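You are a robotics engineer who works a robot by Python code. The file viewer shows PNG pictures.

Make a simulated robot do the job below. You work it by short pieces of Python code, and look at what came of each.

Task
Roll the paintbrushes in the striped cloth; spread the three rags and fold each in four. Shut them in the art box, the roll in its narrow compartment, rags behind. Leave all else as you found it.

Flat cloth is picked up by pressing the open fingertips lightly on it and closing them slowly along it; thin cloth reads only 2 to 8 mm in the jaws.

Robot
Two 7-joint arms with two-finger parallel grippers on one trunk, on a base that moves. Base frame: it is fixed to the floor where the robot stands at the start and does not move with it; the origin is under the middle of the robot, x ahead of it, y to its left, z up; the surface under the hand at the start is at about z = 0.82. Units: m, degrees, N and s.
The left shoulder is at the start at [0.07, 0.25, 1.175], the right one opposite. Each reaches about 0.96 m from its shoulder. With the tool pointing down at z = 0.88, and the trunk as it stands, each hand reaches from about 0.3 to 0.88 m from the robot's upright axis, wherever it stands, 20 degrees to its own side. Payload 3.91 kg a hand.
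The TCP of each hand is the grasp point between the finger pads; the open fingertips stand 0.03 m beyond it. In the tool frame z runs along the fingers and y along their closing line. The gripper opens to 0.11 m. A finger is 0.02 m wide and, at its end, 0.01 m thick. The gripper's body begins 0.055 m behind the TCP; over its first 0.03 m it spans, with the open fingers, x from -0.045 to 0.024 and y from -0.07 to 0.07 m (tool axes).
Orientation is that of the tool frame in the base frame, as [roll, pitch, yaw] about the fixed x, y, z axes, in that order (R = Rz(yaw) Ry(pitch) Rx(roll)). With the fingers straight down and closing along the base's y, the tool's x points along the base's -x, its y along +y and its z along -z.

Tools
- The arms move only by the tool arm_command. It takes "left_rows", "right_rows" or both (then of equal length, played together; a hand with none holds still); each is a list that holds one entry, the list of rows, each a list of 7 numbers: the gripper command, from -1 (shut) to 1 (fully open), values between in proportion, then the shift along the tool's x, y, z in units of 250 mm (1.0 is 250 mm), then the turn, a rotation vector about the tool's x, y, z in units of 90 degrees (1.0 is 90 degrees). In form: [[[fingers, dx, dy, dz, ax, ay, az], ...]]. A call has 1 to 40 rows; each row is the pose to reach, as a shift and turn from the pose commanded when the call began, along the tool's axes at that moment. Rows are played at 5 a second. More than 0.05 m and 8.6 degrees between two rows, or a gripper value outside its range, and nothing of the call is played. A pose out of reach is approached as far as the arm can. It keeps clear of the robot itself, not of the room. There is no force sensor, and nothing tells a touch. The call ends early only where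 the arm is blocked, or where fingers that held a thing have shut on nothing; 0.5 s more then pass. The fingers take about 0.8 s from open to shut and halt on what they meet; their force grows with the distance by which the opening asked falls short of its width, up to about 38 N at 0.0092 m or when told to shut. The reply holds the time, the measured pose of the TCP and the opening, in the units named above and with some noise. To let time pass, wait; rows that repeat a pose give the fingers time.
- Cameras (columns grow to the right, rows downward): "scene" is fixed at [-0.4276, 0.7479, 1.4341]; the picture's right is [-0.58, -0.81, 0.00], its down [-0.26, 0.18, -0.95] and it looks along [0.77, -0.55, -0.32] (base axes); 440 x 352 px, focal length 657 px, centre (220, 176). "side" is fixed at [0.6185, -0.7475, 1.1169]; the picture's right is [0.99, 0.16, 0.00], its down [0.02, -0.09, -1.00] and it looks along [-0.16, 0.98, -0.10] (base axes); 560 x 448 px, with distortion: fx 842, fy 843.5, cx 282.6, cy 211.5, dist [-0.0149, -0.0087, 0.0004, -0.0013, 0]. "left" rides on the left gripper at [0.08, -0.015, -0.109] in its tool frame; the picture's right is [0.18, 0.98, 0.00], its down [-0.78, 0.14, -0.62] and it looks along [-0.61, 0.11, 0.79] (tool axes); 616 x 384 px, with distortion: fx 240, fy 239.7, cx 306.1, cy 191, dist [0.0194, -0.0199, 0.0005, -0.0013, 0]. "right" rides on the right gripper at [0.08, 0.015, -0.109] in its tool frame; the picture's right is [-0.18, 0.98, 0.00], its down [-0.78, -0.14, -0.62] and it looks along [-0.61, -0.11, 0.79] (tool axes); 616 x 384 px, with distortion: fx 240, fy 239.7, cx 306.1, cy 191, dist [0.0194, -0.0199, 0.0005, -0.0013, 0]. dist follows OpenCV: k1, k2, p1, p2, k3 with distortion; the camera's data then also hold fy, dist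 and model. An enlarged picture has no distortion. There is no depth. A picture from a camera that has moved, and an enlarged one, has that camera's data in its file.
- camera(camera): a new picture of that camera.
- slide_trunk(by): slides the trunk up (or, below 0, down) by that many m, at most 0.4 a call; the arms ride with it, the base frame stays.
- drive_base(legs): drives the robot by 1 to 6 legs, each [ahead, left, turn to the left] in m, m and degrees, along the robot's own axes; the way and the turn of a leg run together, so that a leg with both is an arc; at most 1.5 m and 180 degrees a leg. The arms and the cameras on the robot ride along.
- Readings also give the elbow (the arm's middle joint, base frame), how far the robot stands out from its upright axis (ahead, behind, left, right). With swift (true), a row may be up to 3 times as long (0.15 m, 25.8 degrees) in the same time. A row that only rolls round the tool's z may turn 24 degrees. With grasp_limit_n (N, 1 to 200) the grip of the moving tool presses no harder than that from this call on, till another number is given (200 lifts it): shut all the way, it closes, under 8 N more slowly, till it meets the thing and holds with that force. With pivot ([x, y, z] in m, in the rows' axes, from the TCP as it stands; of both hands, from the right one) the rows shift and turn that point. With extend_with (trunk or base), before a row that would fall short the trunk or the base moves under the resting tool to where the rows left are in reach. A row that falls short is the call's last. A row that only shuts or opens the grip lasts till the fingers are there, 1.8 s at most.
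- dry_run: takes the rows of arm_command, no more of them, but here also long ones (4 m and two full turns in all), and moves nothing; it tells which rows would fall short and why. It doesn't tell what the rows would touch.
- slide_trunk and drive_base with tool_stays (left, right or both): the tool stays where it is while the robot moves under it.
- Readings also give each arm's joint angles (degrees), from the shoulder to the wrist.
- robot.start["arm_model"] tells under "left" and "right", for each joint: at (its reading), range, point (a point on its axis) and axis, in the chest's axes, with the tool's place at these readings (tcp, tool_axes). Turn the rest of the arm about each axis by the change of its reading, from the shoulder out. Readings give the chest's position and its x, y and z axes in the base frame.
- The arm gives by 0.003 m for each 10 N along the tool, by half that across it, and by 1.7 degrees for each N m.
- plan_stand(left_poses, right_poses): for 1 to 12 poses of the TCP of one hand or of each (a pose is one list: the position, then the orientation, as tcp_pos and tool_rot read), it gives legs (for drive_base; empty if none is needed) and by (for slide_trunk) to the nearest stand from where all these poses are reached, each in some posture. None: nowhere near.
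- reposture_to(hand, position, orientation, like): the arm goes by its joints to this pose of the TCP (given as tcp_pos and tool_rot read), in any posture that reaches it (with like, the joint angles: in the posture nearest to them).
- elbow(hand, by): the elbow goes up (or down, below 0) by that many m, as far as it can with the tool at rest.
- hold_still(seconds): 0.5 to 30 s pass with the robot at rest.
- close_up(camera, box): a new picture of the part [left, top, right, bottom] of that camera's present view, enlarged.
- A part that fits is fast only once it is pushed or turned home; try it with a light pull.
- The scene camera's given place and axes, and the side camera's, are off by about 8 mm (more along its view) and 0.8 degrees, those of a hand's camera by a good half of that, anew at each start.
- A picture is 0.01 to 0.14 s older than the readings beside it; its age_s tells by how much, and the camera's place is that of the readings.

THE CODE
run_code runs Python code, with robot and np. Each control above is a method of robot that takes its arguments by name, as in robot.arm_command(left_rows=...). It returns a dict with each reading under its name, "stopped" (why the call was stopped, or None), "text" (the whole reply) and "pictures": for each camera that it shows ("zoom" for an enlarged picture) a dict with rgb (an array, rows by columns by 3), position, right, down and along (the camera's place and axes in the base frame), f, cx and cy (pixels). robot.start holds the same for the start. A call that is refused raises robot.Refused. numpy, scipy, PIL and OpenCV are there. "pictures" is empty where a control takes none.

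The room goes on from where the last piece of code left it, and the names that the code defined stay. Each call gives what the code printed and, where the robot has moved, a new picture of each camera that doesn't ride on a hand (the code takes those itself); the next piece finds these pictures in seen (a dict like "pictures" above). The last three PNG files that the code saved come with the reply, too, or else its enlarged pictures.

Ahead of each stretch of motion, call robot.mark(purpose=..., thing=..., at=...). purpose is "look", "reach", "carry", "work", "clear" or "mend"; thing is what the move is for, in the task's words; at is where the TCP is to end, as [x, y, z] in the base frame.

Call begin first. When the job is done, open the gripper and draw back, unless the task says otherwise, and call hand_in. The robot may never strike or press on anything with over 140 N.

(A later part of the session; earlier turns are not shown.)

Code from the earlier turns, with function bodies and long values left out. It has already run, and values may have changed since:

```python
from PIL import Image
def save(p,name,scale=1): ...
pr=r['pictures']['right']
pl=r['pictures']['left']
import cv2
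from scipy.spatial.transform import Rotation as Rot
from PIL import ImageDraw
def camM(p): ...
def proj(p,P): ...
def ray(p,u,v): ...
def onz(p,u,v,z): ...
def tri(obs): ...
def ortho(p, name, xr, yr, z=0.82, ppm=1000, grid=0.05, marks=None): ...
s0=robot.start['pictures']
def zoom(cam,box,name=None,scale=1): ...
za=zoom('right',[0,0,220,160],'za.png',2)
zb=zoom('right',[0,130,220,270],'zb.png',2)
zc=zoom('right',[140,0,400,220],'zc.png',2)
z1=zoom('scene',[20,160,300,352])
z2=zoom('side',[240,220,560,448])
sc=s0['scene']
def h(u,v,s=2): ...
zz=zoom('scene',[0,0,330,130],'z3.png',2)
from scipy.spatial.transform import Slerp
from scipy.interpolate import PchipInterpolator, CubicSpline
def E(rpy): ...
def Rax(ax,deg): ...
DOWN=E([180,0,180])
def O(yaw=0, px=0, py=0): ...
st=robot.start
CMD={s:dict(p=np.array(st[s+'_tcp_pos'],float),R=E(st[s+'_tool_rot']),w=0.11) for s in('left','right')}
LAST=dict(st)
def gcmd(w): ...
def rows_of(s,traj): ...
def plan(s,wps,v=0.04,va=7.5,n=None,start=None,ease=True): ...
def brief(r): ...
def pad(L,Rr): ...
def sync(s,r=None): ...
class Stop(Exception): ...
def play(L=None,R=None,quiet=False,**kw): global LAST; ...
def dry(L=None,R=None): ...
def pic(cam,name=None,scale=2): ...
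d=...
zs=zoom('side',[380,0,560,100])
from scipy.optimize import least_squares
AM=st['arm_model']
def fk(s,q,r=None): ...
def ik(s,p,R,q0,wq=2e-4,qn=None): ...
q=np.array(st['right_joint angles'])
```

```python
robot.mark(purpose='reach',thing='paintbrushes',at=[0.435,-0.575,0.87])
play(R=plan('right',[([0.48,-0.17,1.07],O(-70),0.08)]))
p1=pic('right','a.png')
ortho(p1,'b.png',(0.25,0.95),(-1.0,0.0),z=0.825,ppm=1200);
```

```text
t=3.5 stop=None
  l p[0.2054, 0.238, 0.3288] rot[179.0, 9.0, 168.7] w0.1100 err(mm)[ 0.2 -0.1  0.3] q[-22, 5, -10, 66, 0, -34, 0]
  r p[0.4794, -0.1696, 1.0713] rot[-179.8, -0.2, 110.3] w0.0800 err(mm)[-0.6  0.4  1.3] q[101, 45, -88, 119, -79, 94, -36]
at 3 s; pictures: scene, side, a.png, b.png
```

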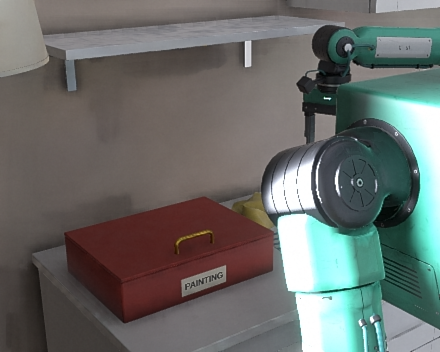

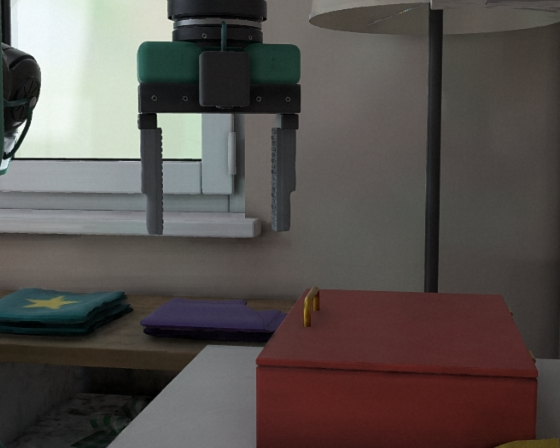

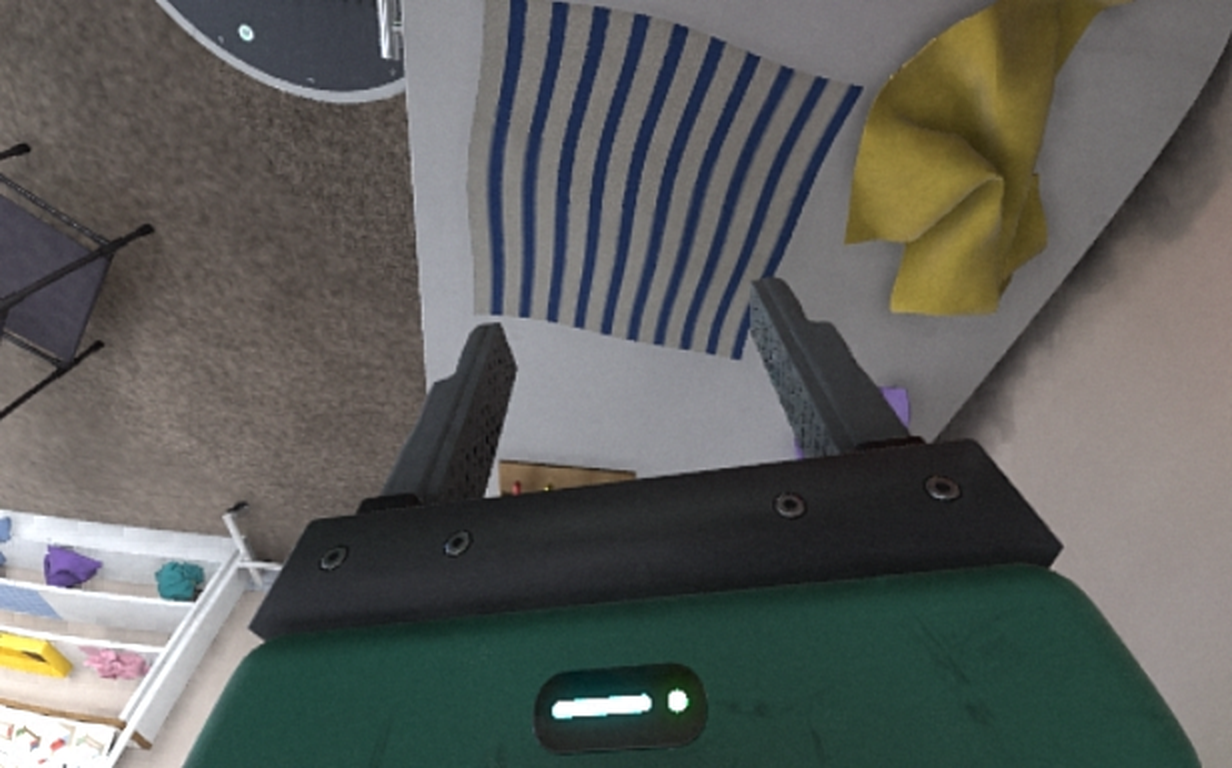

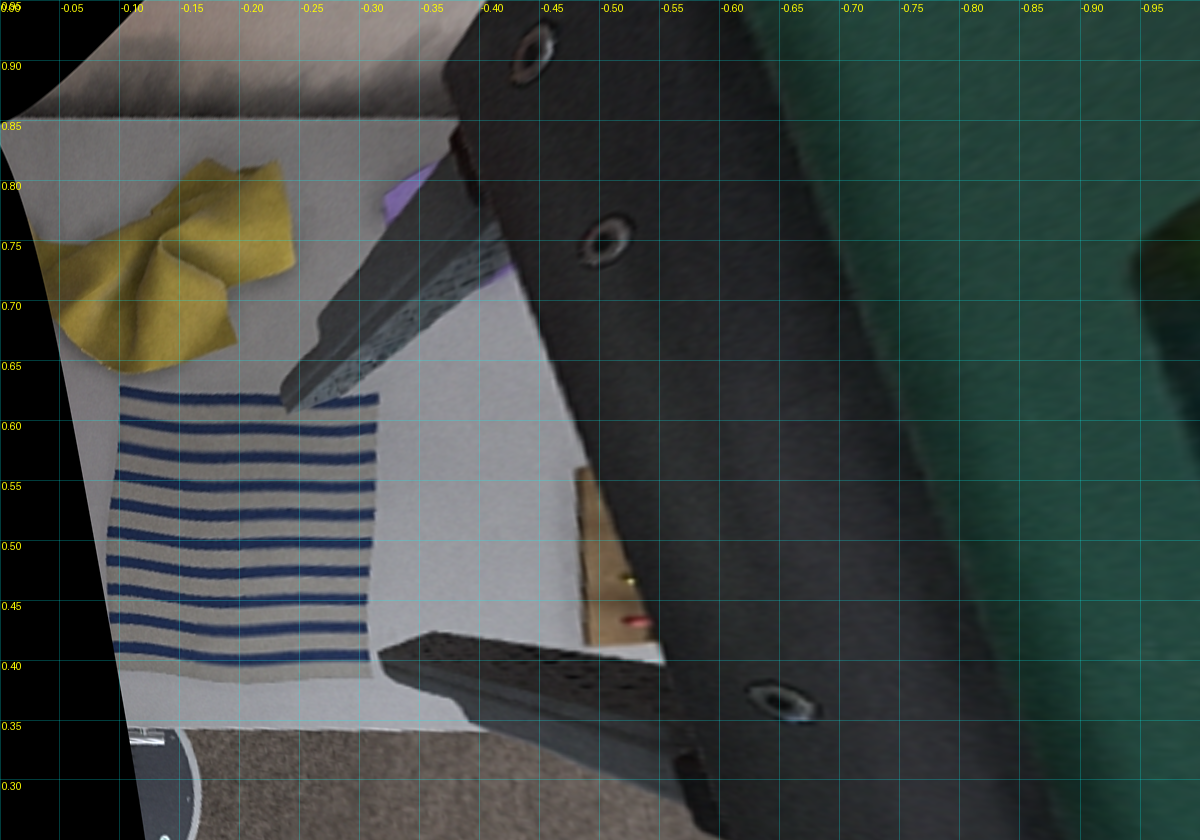

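```python
play(R=plan('right',[([0.445,-0.515,0.955],O(-88),0.05)]))
p2=pic('right','a.png')
ortho(p2,'b.png',(0.30,0.90),(-1.05,-0.4),z=0.825,ppm=1600);
z2b=zoom('right',[190,0,460,250],'c.png',2)
```

```text
t=6.8 stop=None
  l p[0.2053, 0.2379, 0.3289] rot[179.0, 9.0, 168.7] w0.1100 err(mm)[ 0.1 -0.2  0.4] q[-22, 5, -10, 66, 0, -34, 0]
  r p[0.4441, -0.5143, 0.956] rot[-179.9, -0.2, 92.3] w0.0509 err(mm)[-0.9  0.7  1. ] q[88, 89, -92, 113, -92, 86, -68]
at 7 s; pictures: scene, side, a.png, b.png, c.png
```

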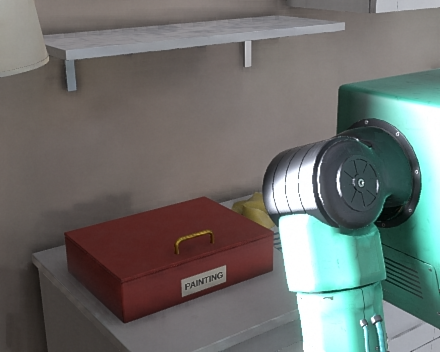

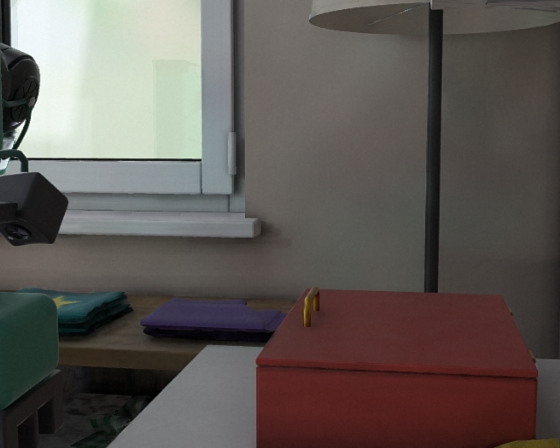

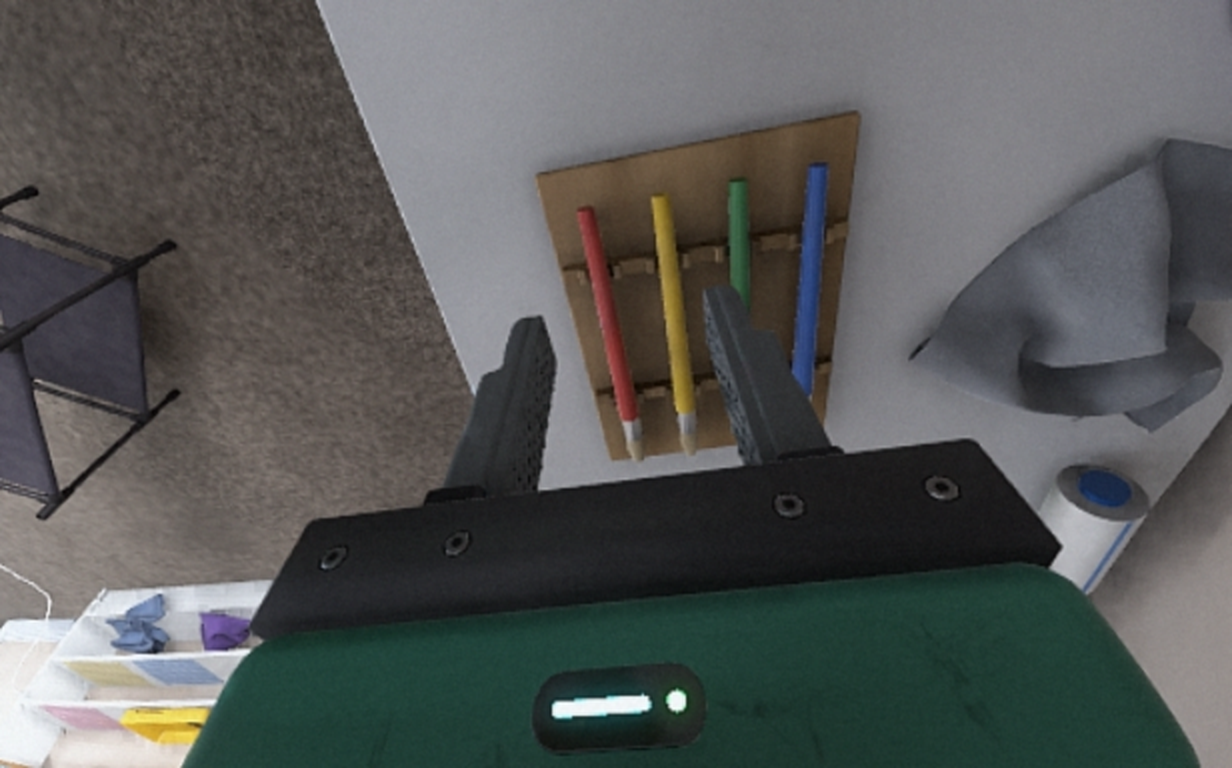

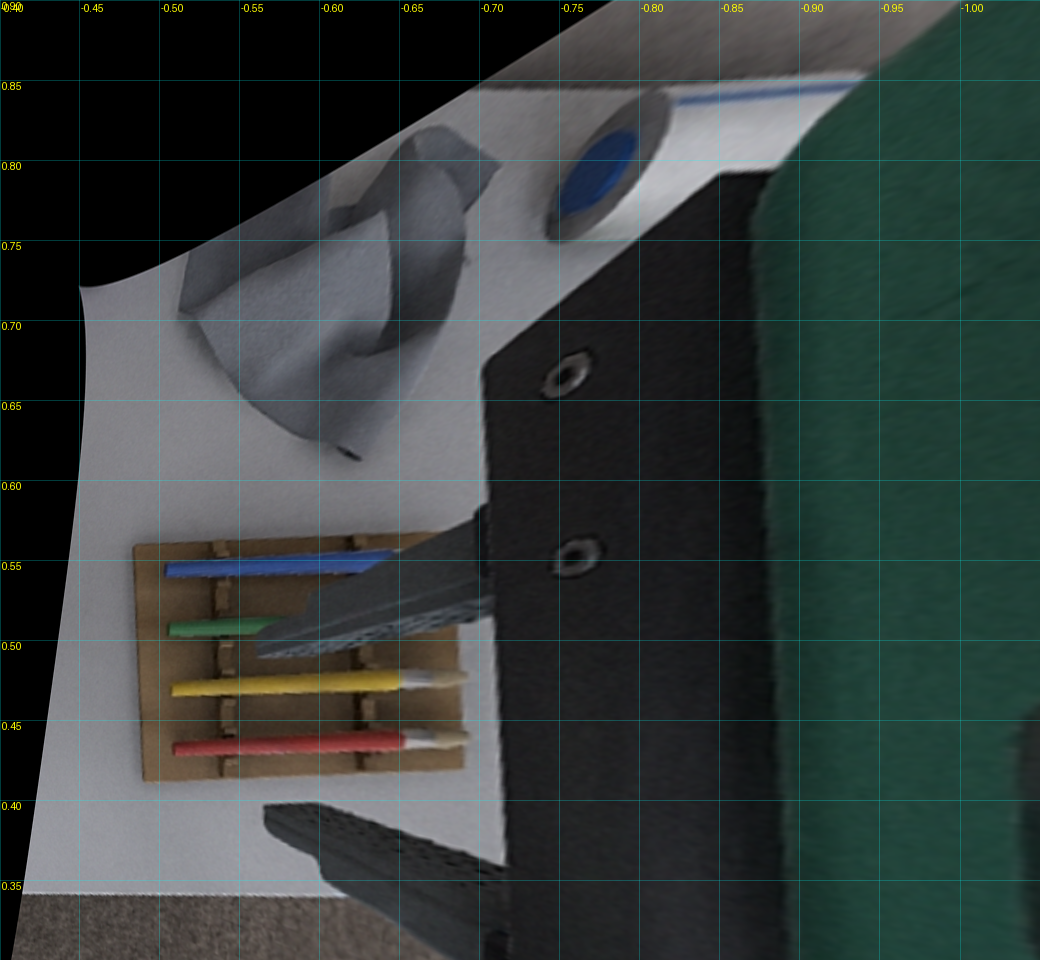

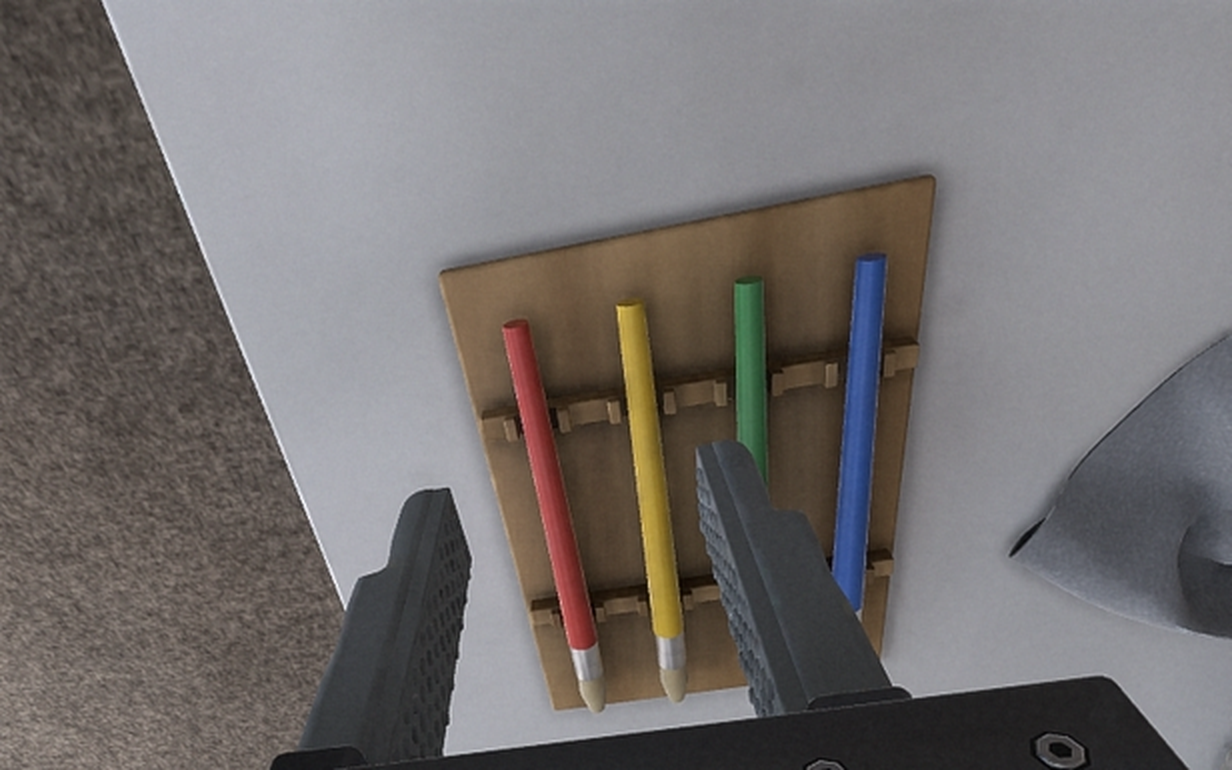

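```python
F={'rackA':[(za,349,199),(z2b,439,272)],'rackB':[(za,660,600),(z2b,933,177)],
'red':[(za,330,289),(z2b,515,325)],'yel':[(za,417,397),(z2b,630,304)],'grn':[(za,496,492),(z2b,748,281)],'blu':[(za,566,578),(z2b,871,258)],
'yeltip':[(za,46,502),(z2b,677,702)],'yelferr':[(za,122,481),(z2b,669,637)],'redferr':[(za,20,384),(z2b,583,648)],'gray':[(zb,366,163),(z2b,1010,555)],
'sFR':[(zc,386,479),(p1,740,358)],'sFL':[(zc,778,418),(p1,862,87)],'ycorner':[(zc,615,510),(p1,845,243)]}
for k,o in F.items():
    X,e=tri([(p,*h(u,v)) for p,u,v in o]);print(k,X.round(4),np.round(e,4))
Rt=E(LAST['right_tool_rot']);pt=np.array(LAST['right_tcp_pos']);w=LAST['right_opening']
for sy in(-1,1):
    for sx in(1,-1):
        print(sx,sy,(proj(z2b,pt+Rt.apply([sx*0.01,sy*w/2,0.03]))[0]*2+.5).round())
zf=zoom('right',[240,130,400,230],'a.png',2)
I=Image.open('a.png');D=ImageDraw.Draw(I)
for sy in(-1,1):
    for sx in(1,-1):
        for t in(0,0.01):
            u,v=proj(zf,pt+Rt.apply([sx*0.01,sy*(w/2+t),0.03]))[0]*2+.5;D.ellipse([u-3,v-3,u+3,v+3],fill='magenta')
I.save('a.png')
```

```text
rackA [ 0.4105 -0.4919  0.8171] [0.0003 0.0003]
rackB [ 0.5615 -0.4856  0.8166] [0.0011 0.0011]
red [ 0.4335 -0.5069  0.8328] [0.0004 0.0004]
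yel [ 0.4696 -0.5054  0.8331] [0.0003 0.0003]
grn [ 0.5054 -0.5036  0.8327] [0.0001 0.0001]
blu [ 0.5411 -0.5019  0.8331] [0.0001 0.0001]
yeltip [ 0.4761 -0.6838  0.8336] [0.0008 0.0008]
yelferr [ 0.4745 -0.6412  0.8367] [0.0003 0.0003]
redferr [ 0.4388 -0.6406  0.8388] [0.0001 0.0001]
gray [ 0.6139 -0.6278  0.8232] [0. 0.]
sFR [ 0.6169 -0.3055  0.8376] [0.0008 0.0008]
sFL [ 0.6304 -0.0973  0.8192] [0.0028 0.0028]
ycorner [ 0.6499 -0.1873  0.8529] [0.0017 0.0017]
1 -1 [425. 471.]
-1 -1 [449. 546.]
1 1 [662. 432.]
-1 1 [670. 513.]
at 7 s; pictures: a.png
```

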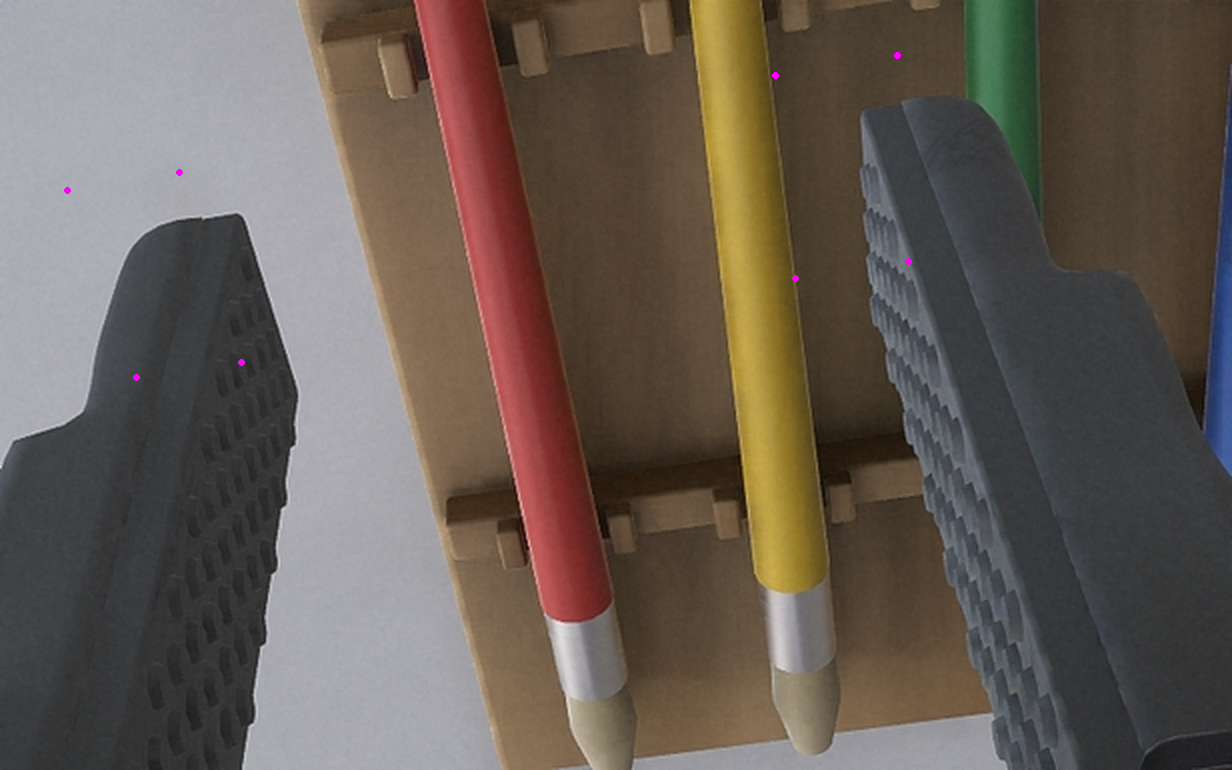

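```python
NOM={'right':dict(t=np.array([0.08,0.015,-0.109])),'left':dict(t=np.array([0.08,-0.015,-0.109]))}
# nominal camera rotation in tool frame, from told data
def campose_in_tool(p,r,s):
    R,c,K,d=camM(p);Rt=E(r[s+'_tool_rot']);pt=np.array(r[s+'_tcp_pos'])
    return R@Rt.as_matrix(),Rt.inv().apply(c-pt)
NOM['right']['R'],tt=campose_in_tool(pr,st,'right');print(NOM['right']['R'].round(4),tt)
NOM['left']['R'],tt=campose_in_tool(pl,st,'left');print(NOM['left']['R'].round(4),tt)
def tool_of(p,s):
    R,c,K,d=camM(p);Rt=R.T@NOM[s]['R'];return c-Rt@NOM[s]['t'],Rt
def corr(p,s,x,dv=None):
    pt,Rt=tool_of(p,s)
    if dv is not None:
        pt=pt+dv[:3];Rt=Rot.from_rotvec(dv[3:]).as_matrix()@Rt
    Rc=NOM[s]['R']@Rot.from_rotvec(x[3:6]).as_matrix().T
    Rw=Rc@Rt.T
    q=dict(p);q['position']=pt+Rt@(NOM[s]['t']+x[:3]);q['right'],q['down'],q['along']=Rw;q['tool']=(pt,Rt)
    return q
FT=[(zf,0.0509,{(1,-1):(241,214),(-1,-1):(297,392),(1,1):(862,113),(-1,1):(872,318)}),
    (zc,0.11,{(1,-1):(470,579),(-1,-1):(506,657),(1,1):(1068,481),(-1,1):(1063,574)})]
views=[pr,p1,p2]
def vid(p): return int(np.argmin([np.linalg.norm(np.array(p['position'])-v['position']) for v in views]))
keys=[k for k in F if 'ferr' not in k]
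X0=np.array([tri([(p,*h(u,v)) for p,u,v in F[k]])[0] for k in keys])
def res(z):
    x=z[:6];hw,dw=z[6:8];dv=z[8:8+6*len(views)].reshape(-1,6);X=z[8+6*len(views):].reshape(-1,3)
    o=[x[:3]/0.004,x[3:]/np.radians(0.45),[(hw-0.0095)/0.001,dw/0.0008],dv[:,:3].ravel()/0.001,dv[:,3:].ravel()/np.radians(0.15)]
    for k,Xk in zip(keys,X):
        for p,u,v in F[k]:
            q=corr(p,'right',x,dv[vid(p)]);o.append((proj(q,Xk)[0]-h(u,v))/(1.0))
    for p,w,dd in FT:
        q=corr(p,'right',x);pt,Rt=q['tool']
        for (sx,sy),(u,v) in dd.items():
            o.append((proj(q,pt+Rt@np.array([sx*hw,sy*(w/2+dw),0.03]))[0]-h(u,v))/(p['f']/400))
    o.append([(X[keys.index('sFR')][2]-X[keys.index('sFL')][2])/0.002])
    return np.concatenate([np.ravel(a) for a in o])
o=least_squares(res,np.r_[np.zeros(6),0.0095,0,np.zeros(6*len(views)),X0.ravel()],x_scale=1e-3)
z=o.x;print('cam',z[:3].round(4),np.degrees(z[3:6]).round(2),z[6:8].round(4),'cost',o.cost)
print(z[8:26].reshape(-1,6).round(4))
for k,X in zip(keys,z[26:].reshape(-1,3)):print(k,X.round(4))
CAL={'right':z[:6].copy(),'left':np.zeros(6)}
print(o.fun[26:].round(1))
```

```text
[[-0.1777  0.9841  0.0016]
 [-0.7764 -0.1391 -0.6147]
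 [-0.6047 -0.1105  0.7888]] [ 0.07902344  0.01542247 -0.10995191]
[[ 0.1792  0.9838  0.0025]
 [-0.7759  0.1429 -0.6145]
 [-0.6049  0.1081  0.7889]] [ 0.08019435 -0.01602175 -0.10823807]
cam [ 0.0032 -0.0045  0.0024] [-0.1   0.06  0.09] [0.0097 0.0005] cost 7.0500713683835805
[[-0.0001  0.0001 -0.0001  0.0009  0.0002  0.0001]
 [-0.0002 -0.0001 -0.     -0.0002  0.0003 -0.0001]
 [ 0.0003 -0.0001  0.0001 -0.0003 -0.0004 -0.0007]]
rackA [ 0.4075 -0.4869  0.8224]
rackB [ 0.5552 -0.4813  0.8216]
red [ 0.43   -0.5013  0.838 ]
yel [ 0.4652 -0.5001  0.838 ]
grn [ 0.5    -0.4986  0.8374]
blu [ 0.535  -0.4971  0.8374]
yeltip [ 0.4708 -0.6678  0.8432]
gray [ 0.6061 -0.6206  0.8272]
sFR [ 0.6273 -0.3287  0.797 ]
sFL [ 0.6341 -0.0989  0.797 ]
ycorner [ 0.6614 -0.1973  0.8188]
[ 0.1  0.1 -0.2  0.1 -0.1  1.3 -0.8 -0.3 -0.1 -0.3  0.3 -0.1 -0.1 -0.5
  0.4 -0.  -0.  -0.5  0.4  0.1  0.  -0.4  0.3  0.1  0.   0.7 -0.8 -0.1
  0.2 -0.6  0.4  0.4  0.1 -0.  -0.1  0.1 -0.2  0.1 -0.  -0.2  0.2  0.1
 -0.2  0.2 -0.   0.   0.1  1.1 -0.8  0.3  0.1 -1.5  0.2 -0.5 -0.1  0.3
  0.3  0.1 -0.   0.1 -0. ]
at 7 s; pictures: none, as the robot has not moved
```

```python
def cpic(s,name=None,scale=2): return corr(pic(s,name,scale),s,CAL[s])
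def czoom(s,box,name=None,scale=2): return corr(zoom(s,box,name,scale),s,CAL[s])
def hold(s,w=None,n=1):
    c=CMD[s];return [(c['p'].copy(),c['R'],c['w'] if w is None else w)]*n
def then(s,t,wps,**k): return t+plan(s,wps,start=t[-1],**k)
def grip(t,w,n=1): return t+[(t[-1][0],t[-1][1],w)]*n
ortho(corr(p1,'right',CAL['right']),'b.png',(0.33,0.68),(-0.38,-0.03),z=0.82,ppm=2400,grid=0.025)
t=plan('right',[([0.4335,-0.582,0.895],O(-88),0.03),([0.4328,-0.584,0.861],None,None)],v=0.025)
play(R=grip(t,0.0),grasp_limit_n=15)
g1=czoom('right',[200,60,440,260],'a.png')
```

```text
t=10.1 stop=None
  l p[0.2053, 0.2379, 0.3289] rot[179.0, 9.0, 168.7] w0.1100 err(mm)[ 0.1 -0.2  0.4] q[-22, 5, -10, 66, 0, -34, 0]
  r p[0.432, -0.5833, 0.8619] rot[179.9, -0.1, 91.9] w0.0110 err(mm)[-0.8  0.7  0.9] q[78, 91, -96, 104, -95, 72, -78]
at 10 s; pictures: scene, side, b.png, a.png
```

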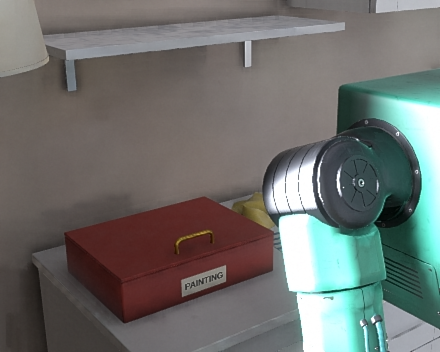

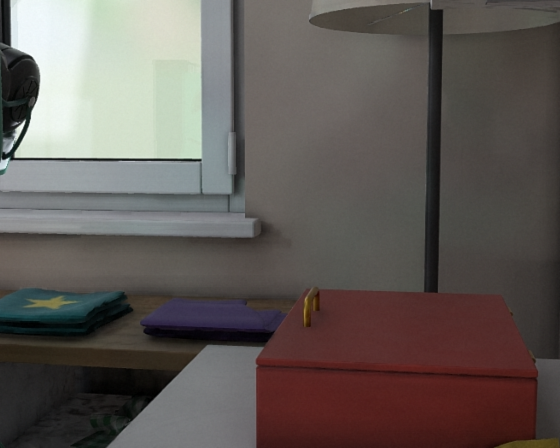

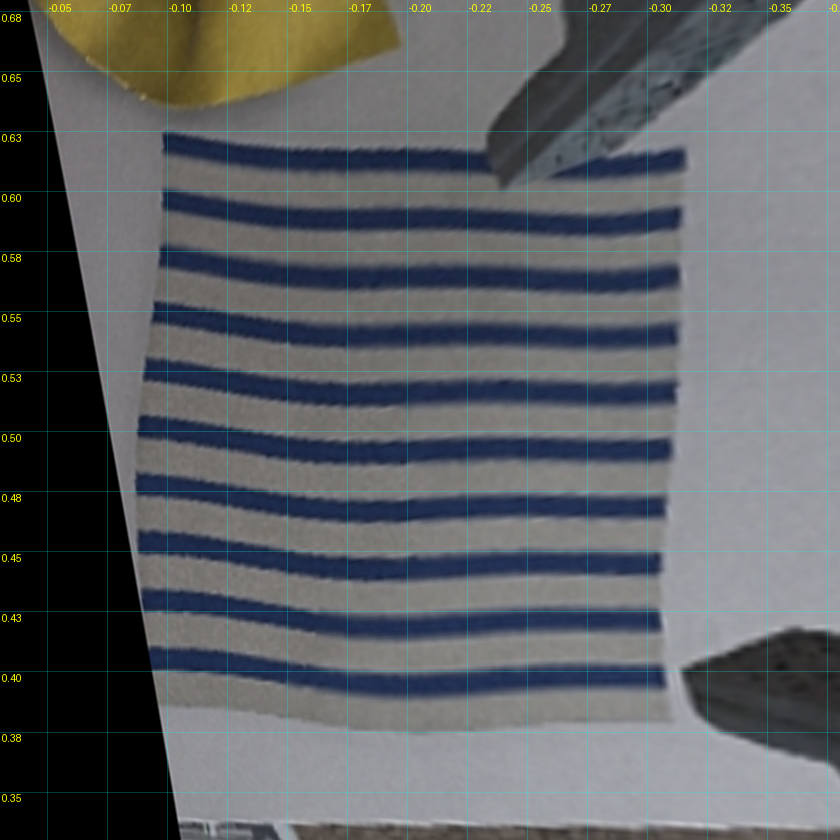

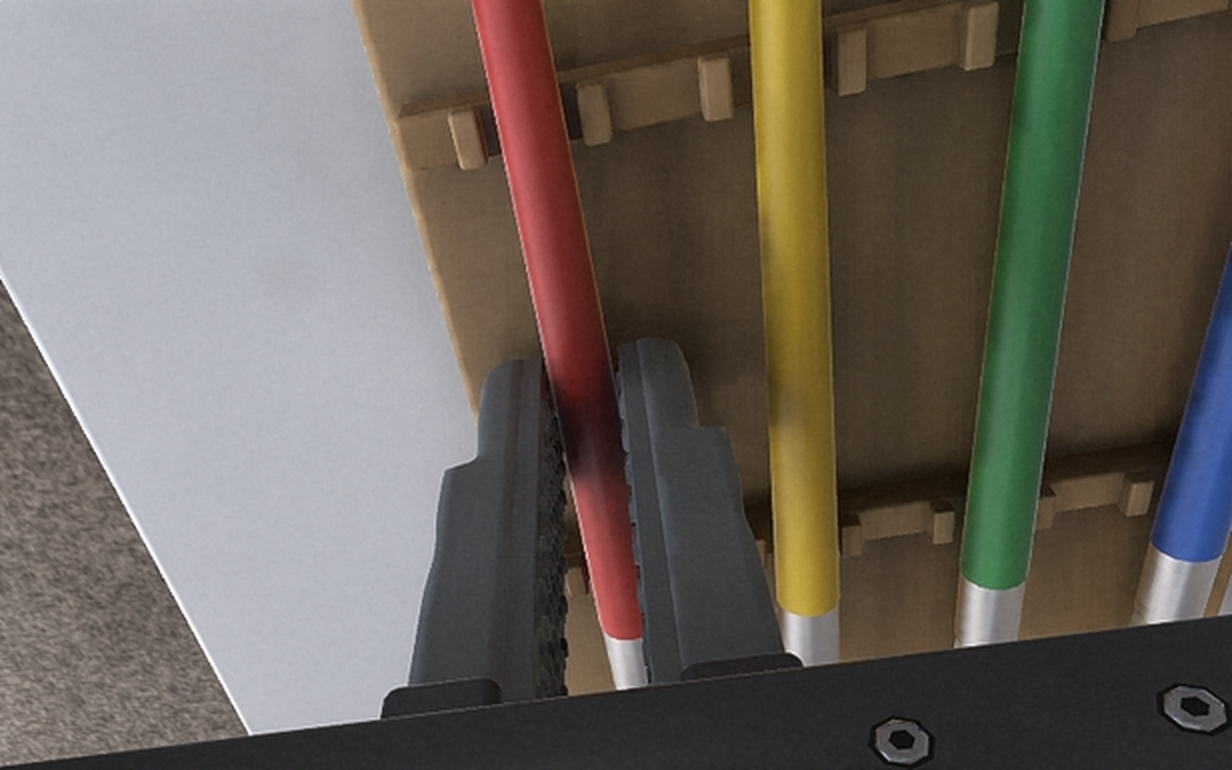

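```python
r=robot.camera(camera='right');print(r.keys())
p3=r['pictures']['right'];save(p3,'a.png',2)
z3=zoom('right',[190,0,500,200],'b.png',2)
```

```text
dict_keys(['stopped', 'text', 'taken', 'pictures'])
at 10 s; pictures: a.png, b.png
```

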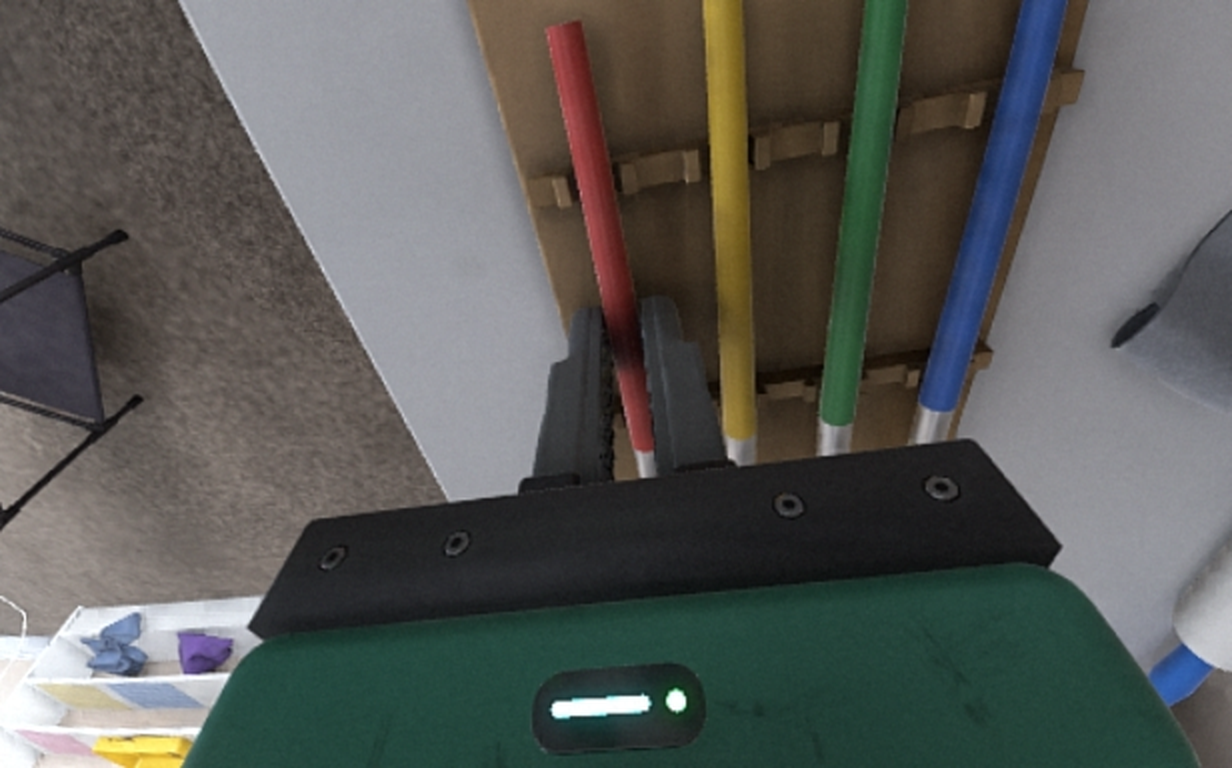

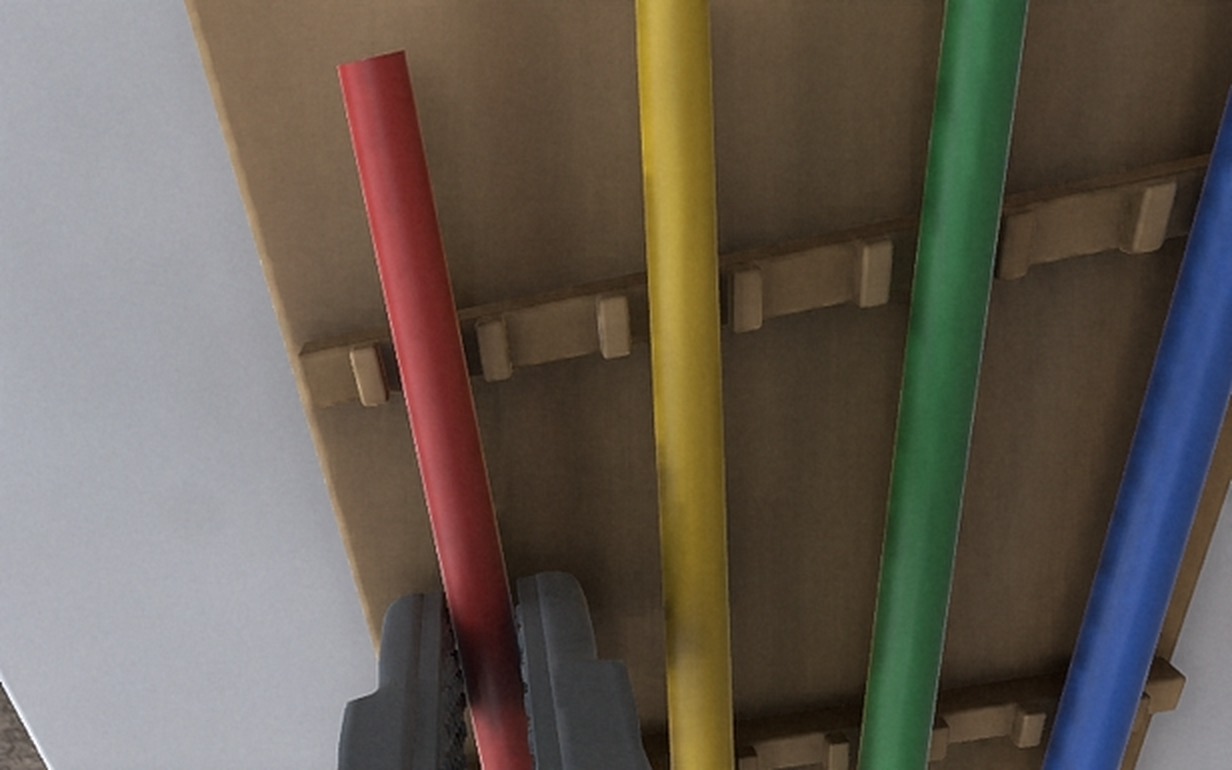

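```python
C=lambda p:corr(p,'right',CAL['right'])
def T(*o):
    X,e=tri([(C(p),*h(u,v)) for p,u,v in o]);return X.round(4),np.round(e,4)
print('red butt',T((z2b,515,325),(z3,371,57)))
print('peg1',T((zf,397,66),(z3,367,375)),'peg3',T((zf,657,27),(z3,614,326)))
print('yel ferr',T((zf,793,592),(g1,807,614)))
print('gray',T((z2b,1010,555),(p3,1113,347)))
# table front edge: planes through each camera
def plane(p,a,b):
    c,w1=ray(p,*h(*a));_,w2=ray(p,*h(*b));n=np.cross(w1,w2);n/=np.linalg.norm(n);return n,n@c
pls=[plane(C(p2),(317,0),(470,392)),plane(C(p3),(181,0),(449,498)),plane(C(p1),(405,100),(427,385))]
for y in(-0.3,-0.55):
    A=np.array([[n[0],n[2]] for n,d in pls]);b=np.array([d-n[1]*y for n,d in pls]);print(y,np.linalg.lstsq(A[:2],b[:2],rcond=None)[0],np.linalg.lstsq(A,b,rcond=None)[0])
print(C(p3)['tool'][0])
```

```text
red butt (array([ 0.4302, -0.5001,  0.8415]), array([0.0003, 0.0003]))
peg1 (array([ 0.422 , -0.5357,  0.8358]), array([0.0001, 0.0001])) peg3 (array([ 0.4568, -0.5338,  0.838 ]), array([0.0002, 0.0002]))
yel ferr (array([ 0.4732, -0.6691,  0.7999]), array([0.0005, 0.0005]))
gray (array([ 0.6059, -0.6204,  0.8262]), array([0.0001, 0.0001]))
-0.3 [0.33930235 0.82108127] [0.33370555 0.81215275]
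-0.55 [0.32788252 0.80772621] [0.33300123 0.81589203]
[ 0.43317062 -0.58253784  0.86303884]
at 10 s; pictures: none, as the robot has not moved
```

```python
robot.mark(purpose='carry',thing='paintbrushes',at=[0.428,-0.195,0.853])
play(R=plan('right',[([0.4328,-0.578,0.895],None,None),([0.43,-0.42,0.92],O(-90),None),([0.428,-0.215,0.895],O(-92),None),([0.428,-0.195,0.87],None,None)]))
p4=cpic('right','a.png')
from scipy import ndimage as ndi
def ncc_shift(a,b):
    a=a.astype(np.float32);b=b.astype(np.float32)
    return cv2.phaseCorrelate(a,b)
ortho(p4,'b.png',(0.33,0.68),(-0.38,-0.03),z=0.82,ppm=2400,grid=0.025);
```

```text
t=13.3 stop=None
  l p[0.2053, 0.238, 0.3287] rot[179.0, 9.0, 168.7] w0.1100 err(mm)[ 0.1 -0.1  0.2] q[-22, 5, -10, 67, 0, -35, 0]
  r p[0.4274, -0.1944, 0.8711] rot[179.9, 0.1, 88.2] w0.0110 err(mm)[-0.6  0.6  1.1] q[77, 51, -95, 128, -106, 83, -10]
at 13 s; pictures: scene, side, a.png, b.png
```

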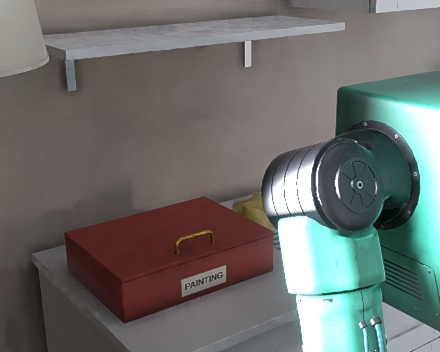

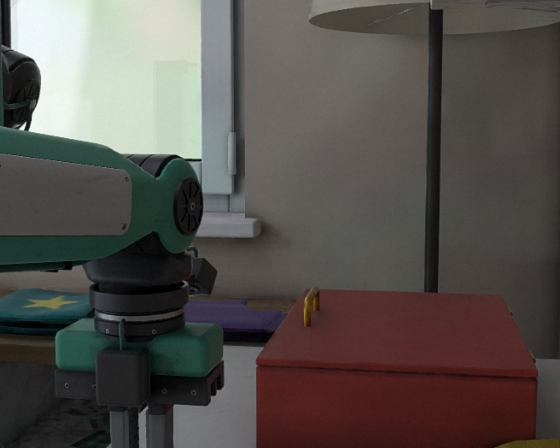

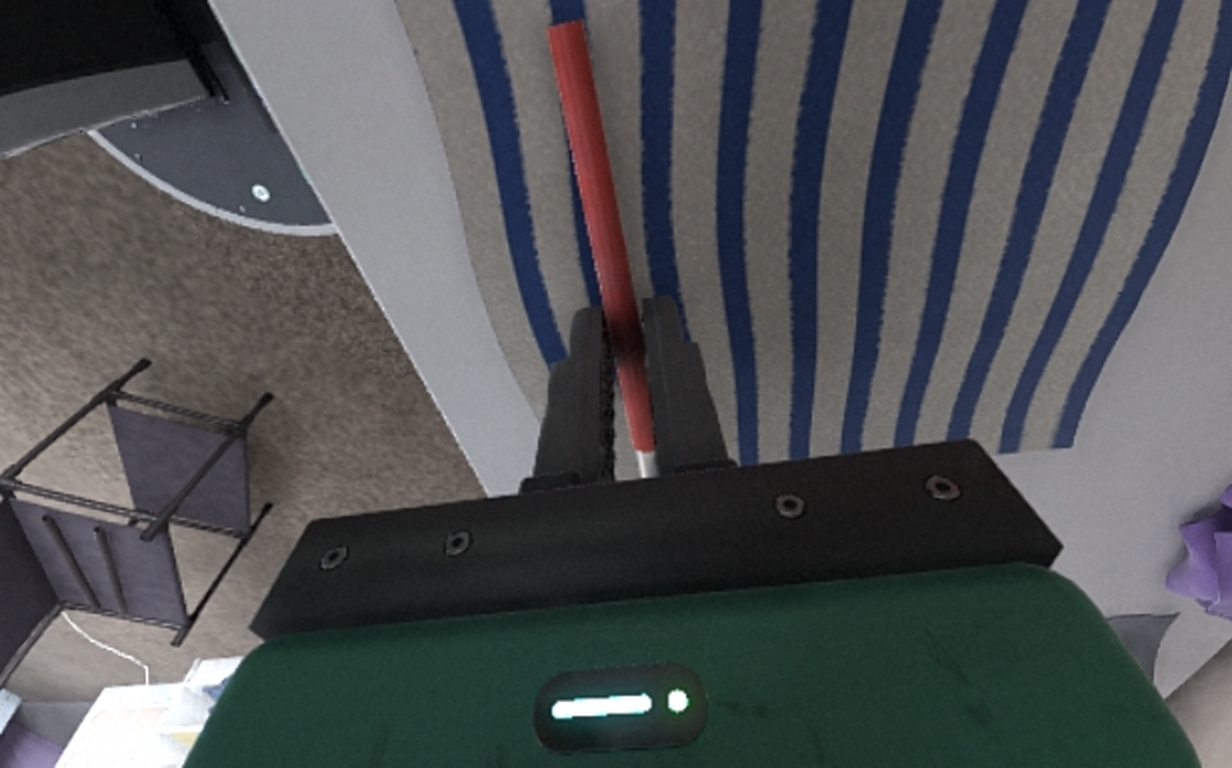

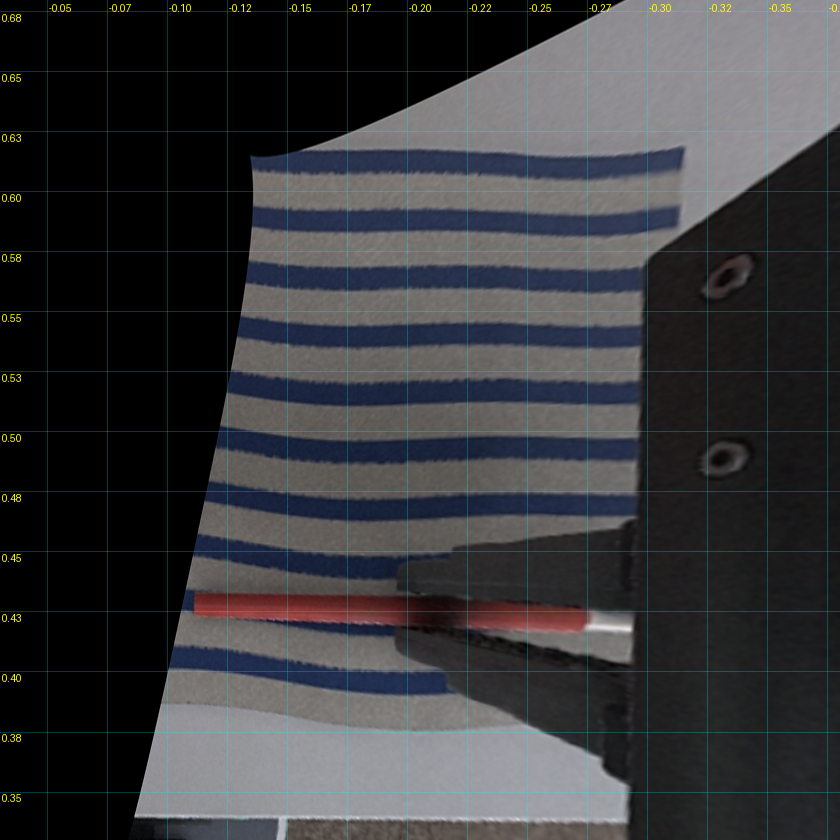

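```python
CMD['right']['p']+=np.array([-0.0007,0.0006,0.001])
t=plan('right',[([0.428,-0.195,0.8525],None,None)],v=0.012)
play(R=t)
robot.mark(purpose='clear',thing='paintbrushes',at=[0.428,-0.197,0.885])
t=hold('right',0.017,2)
t=then('right',t,[([0.428,-0.196,0.885],None,None)],v=0.025)
play(R=t)
p5=cpic('right','a.png')
```

```text
t=14.4 stop=None
  l p[0.2054, 0.238, 0.3288] rot[179.0, 9.0, 168.7] w0.1100 err(mm)[ 0.2 -0.1  0.3] q[-22, 5, -10, 67, 0, -35, 0]
  r p[0.4276, -0.1955, 0.8519] rot[179.9, 0.2, 88.2] w0.0110 err(mm)[-0.4 -0.5 -0.6] q[75, 51, -96, 127, -108, 82, -10]
t=16.1 stop=None
  l p[0.2054, 0.238, 0.3287] rot[179.0, 9.0, 168.7] w0.1100 err(mm)[ 0.2 -0.1  0.2] q[-22, 5, -10, 67, 0, -35, 0]
  r p[0.4283, -0.1964, 0.8852] rot[180.0, 0.1, 88.2] w0.0171 err(mm)[ 0.3 -0.4  0.2] q[78, 52, -94, 128, -104, 85, -11]
at 16 s; pictures: scene, side, a.png
```

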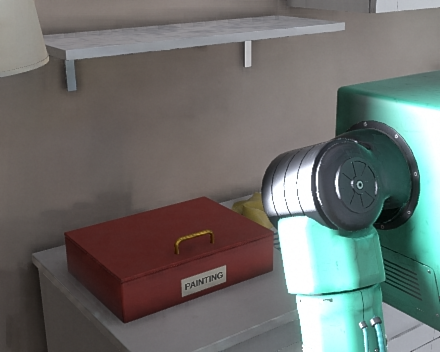

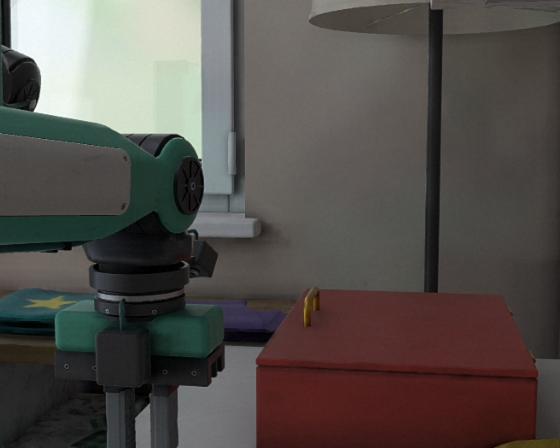

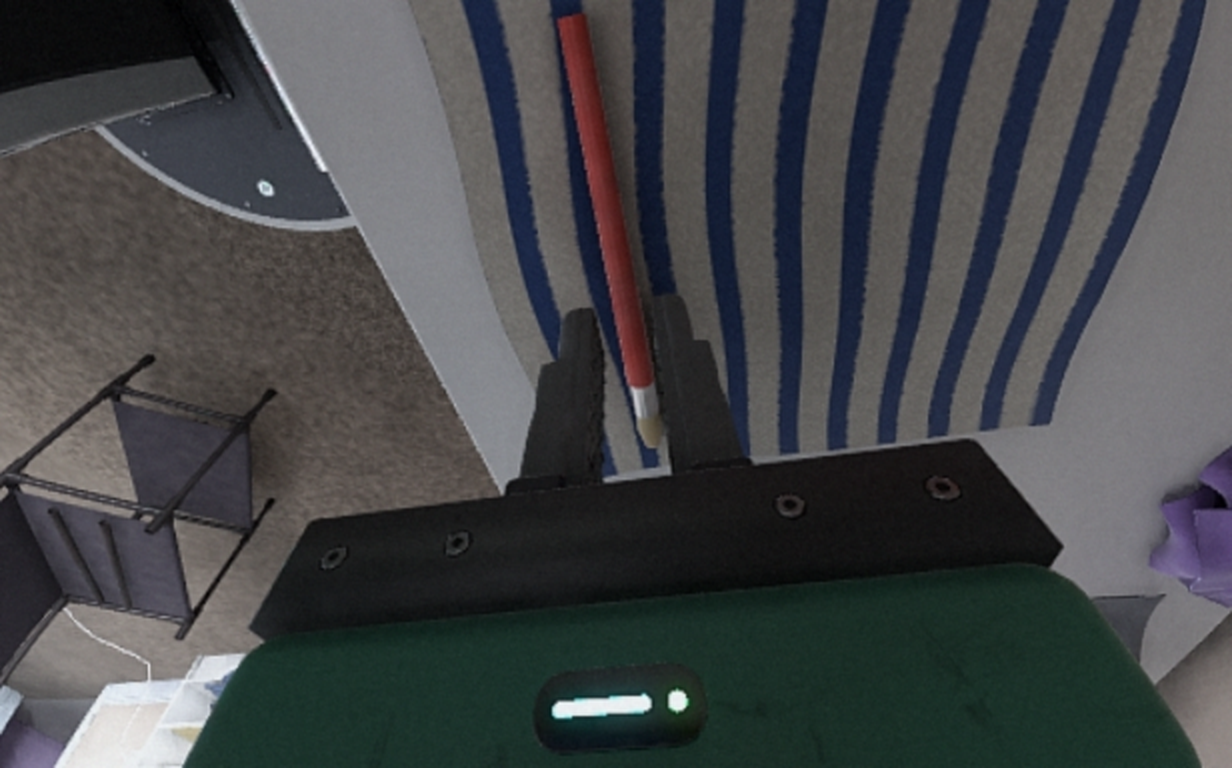

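```python
def brush(xg,yg,xp,clear=True):
    x0=CMD['right']['p'][0]
    robot.mark(purpose='reach',thing='paintbrushes',at=[xg,yg,0.863])
    t=plan('right',[([(x0+xg)/2,-0.40,0.915],O(-90),0.028),([xg,yg+0.008,0.897],O(-88),0.028)],v=0.045)
    t=plan('right',[([(x0+xg)/2,-0.40,0.915],O(-90),0.028),([xg,yg+0.012,0.90],O(-88),0.028),([xg,yg,0.882],None,None),([xg,yg,0.863],None,None)],v=0.04)
    r=play(R=grip(t,0.0),grasp_limit_n=15,quiet=True)
    print('grip',r['right_opening'],r['right_tcp_pos'])
    assert 0.008<r['right_opening']<0.014
    robot.mark(purpose='carry',thing='paintbrushes',at=[xp,-0.195,0.8525])
    t=plan('right',[([xg,yg+0.004,0.893],None,None),([(xg+xp)/2,-0.40,0.915],O(-90),None),([xp,-0.208,0.89],O(-92),None),([xp,-0.195,0.866],None,None)],v=0.042)
    t=then('right',t,[([xp,-0.195,0.8525],None,None)],v=0.01,ease=False)
    play(R=t,quiet=True)
    robot.mark(purpose='clear',thing='paintbrushes',at=[xp,-0.196,0.885])
    t=then('right',hold('right',0.0155,2),[([xp,-0.196,0.885],None,None)],v=0.025)
    play(R=t)
brush(0.4678,-0.582,0.4515)
p5=cpic('right','a.png')
```

```text
grip 0.0112 [0.4678, -0.5832, 0.8629]
t=25.0 stop=None
  l p[0.2053, 0.238, 0.3287] rot[179.0, 9.0, 168.7] w0.1100 err(mm)[ 0.1 -0.1  0.2] q[-22, 5, -10, 66, 0, -34, 0]
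  r p[0.4516, -0.1967, 0.8852] rot[179.9, 0.0, 88.1] w0.0152 err(mm)[ 0.1 -0.7  0.2] q[79, 50, -94, 124, -103, 84, -13]
at 25 s; pictures: scene, side, a.png
```

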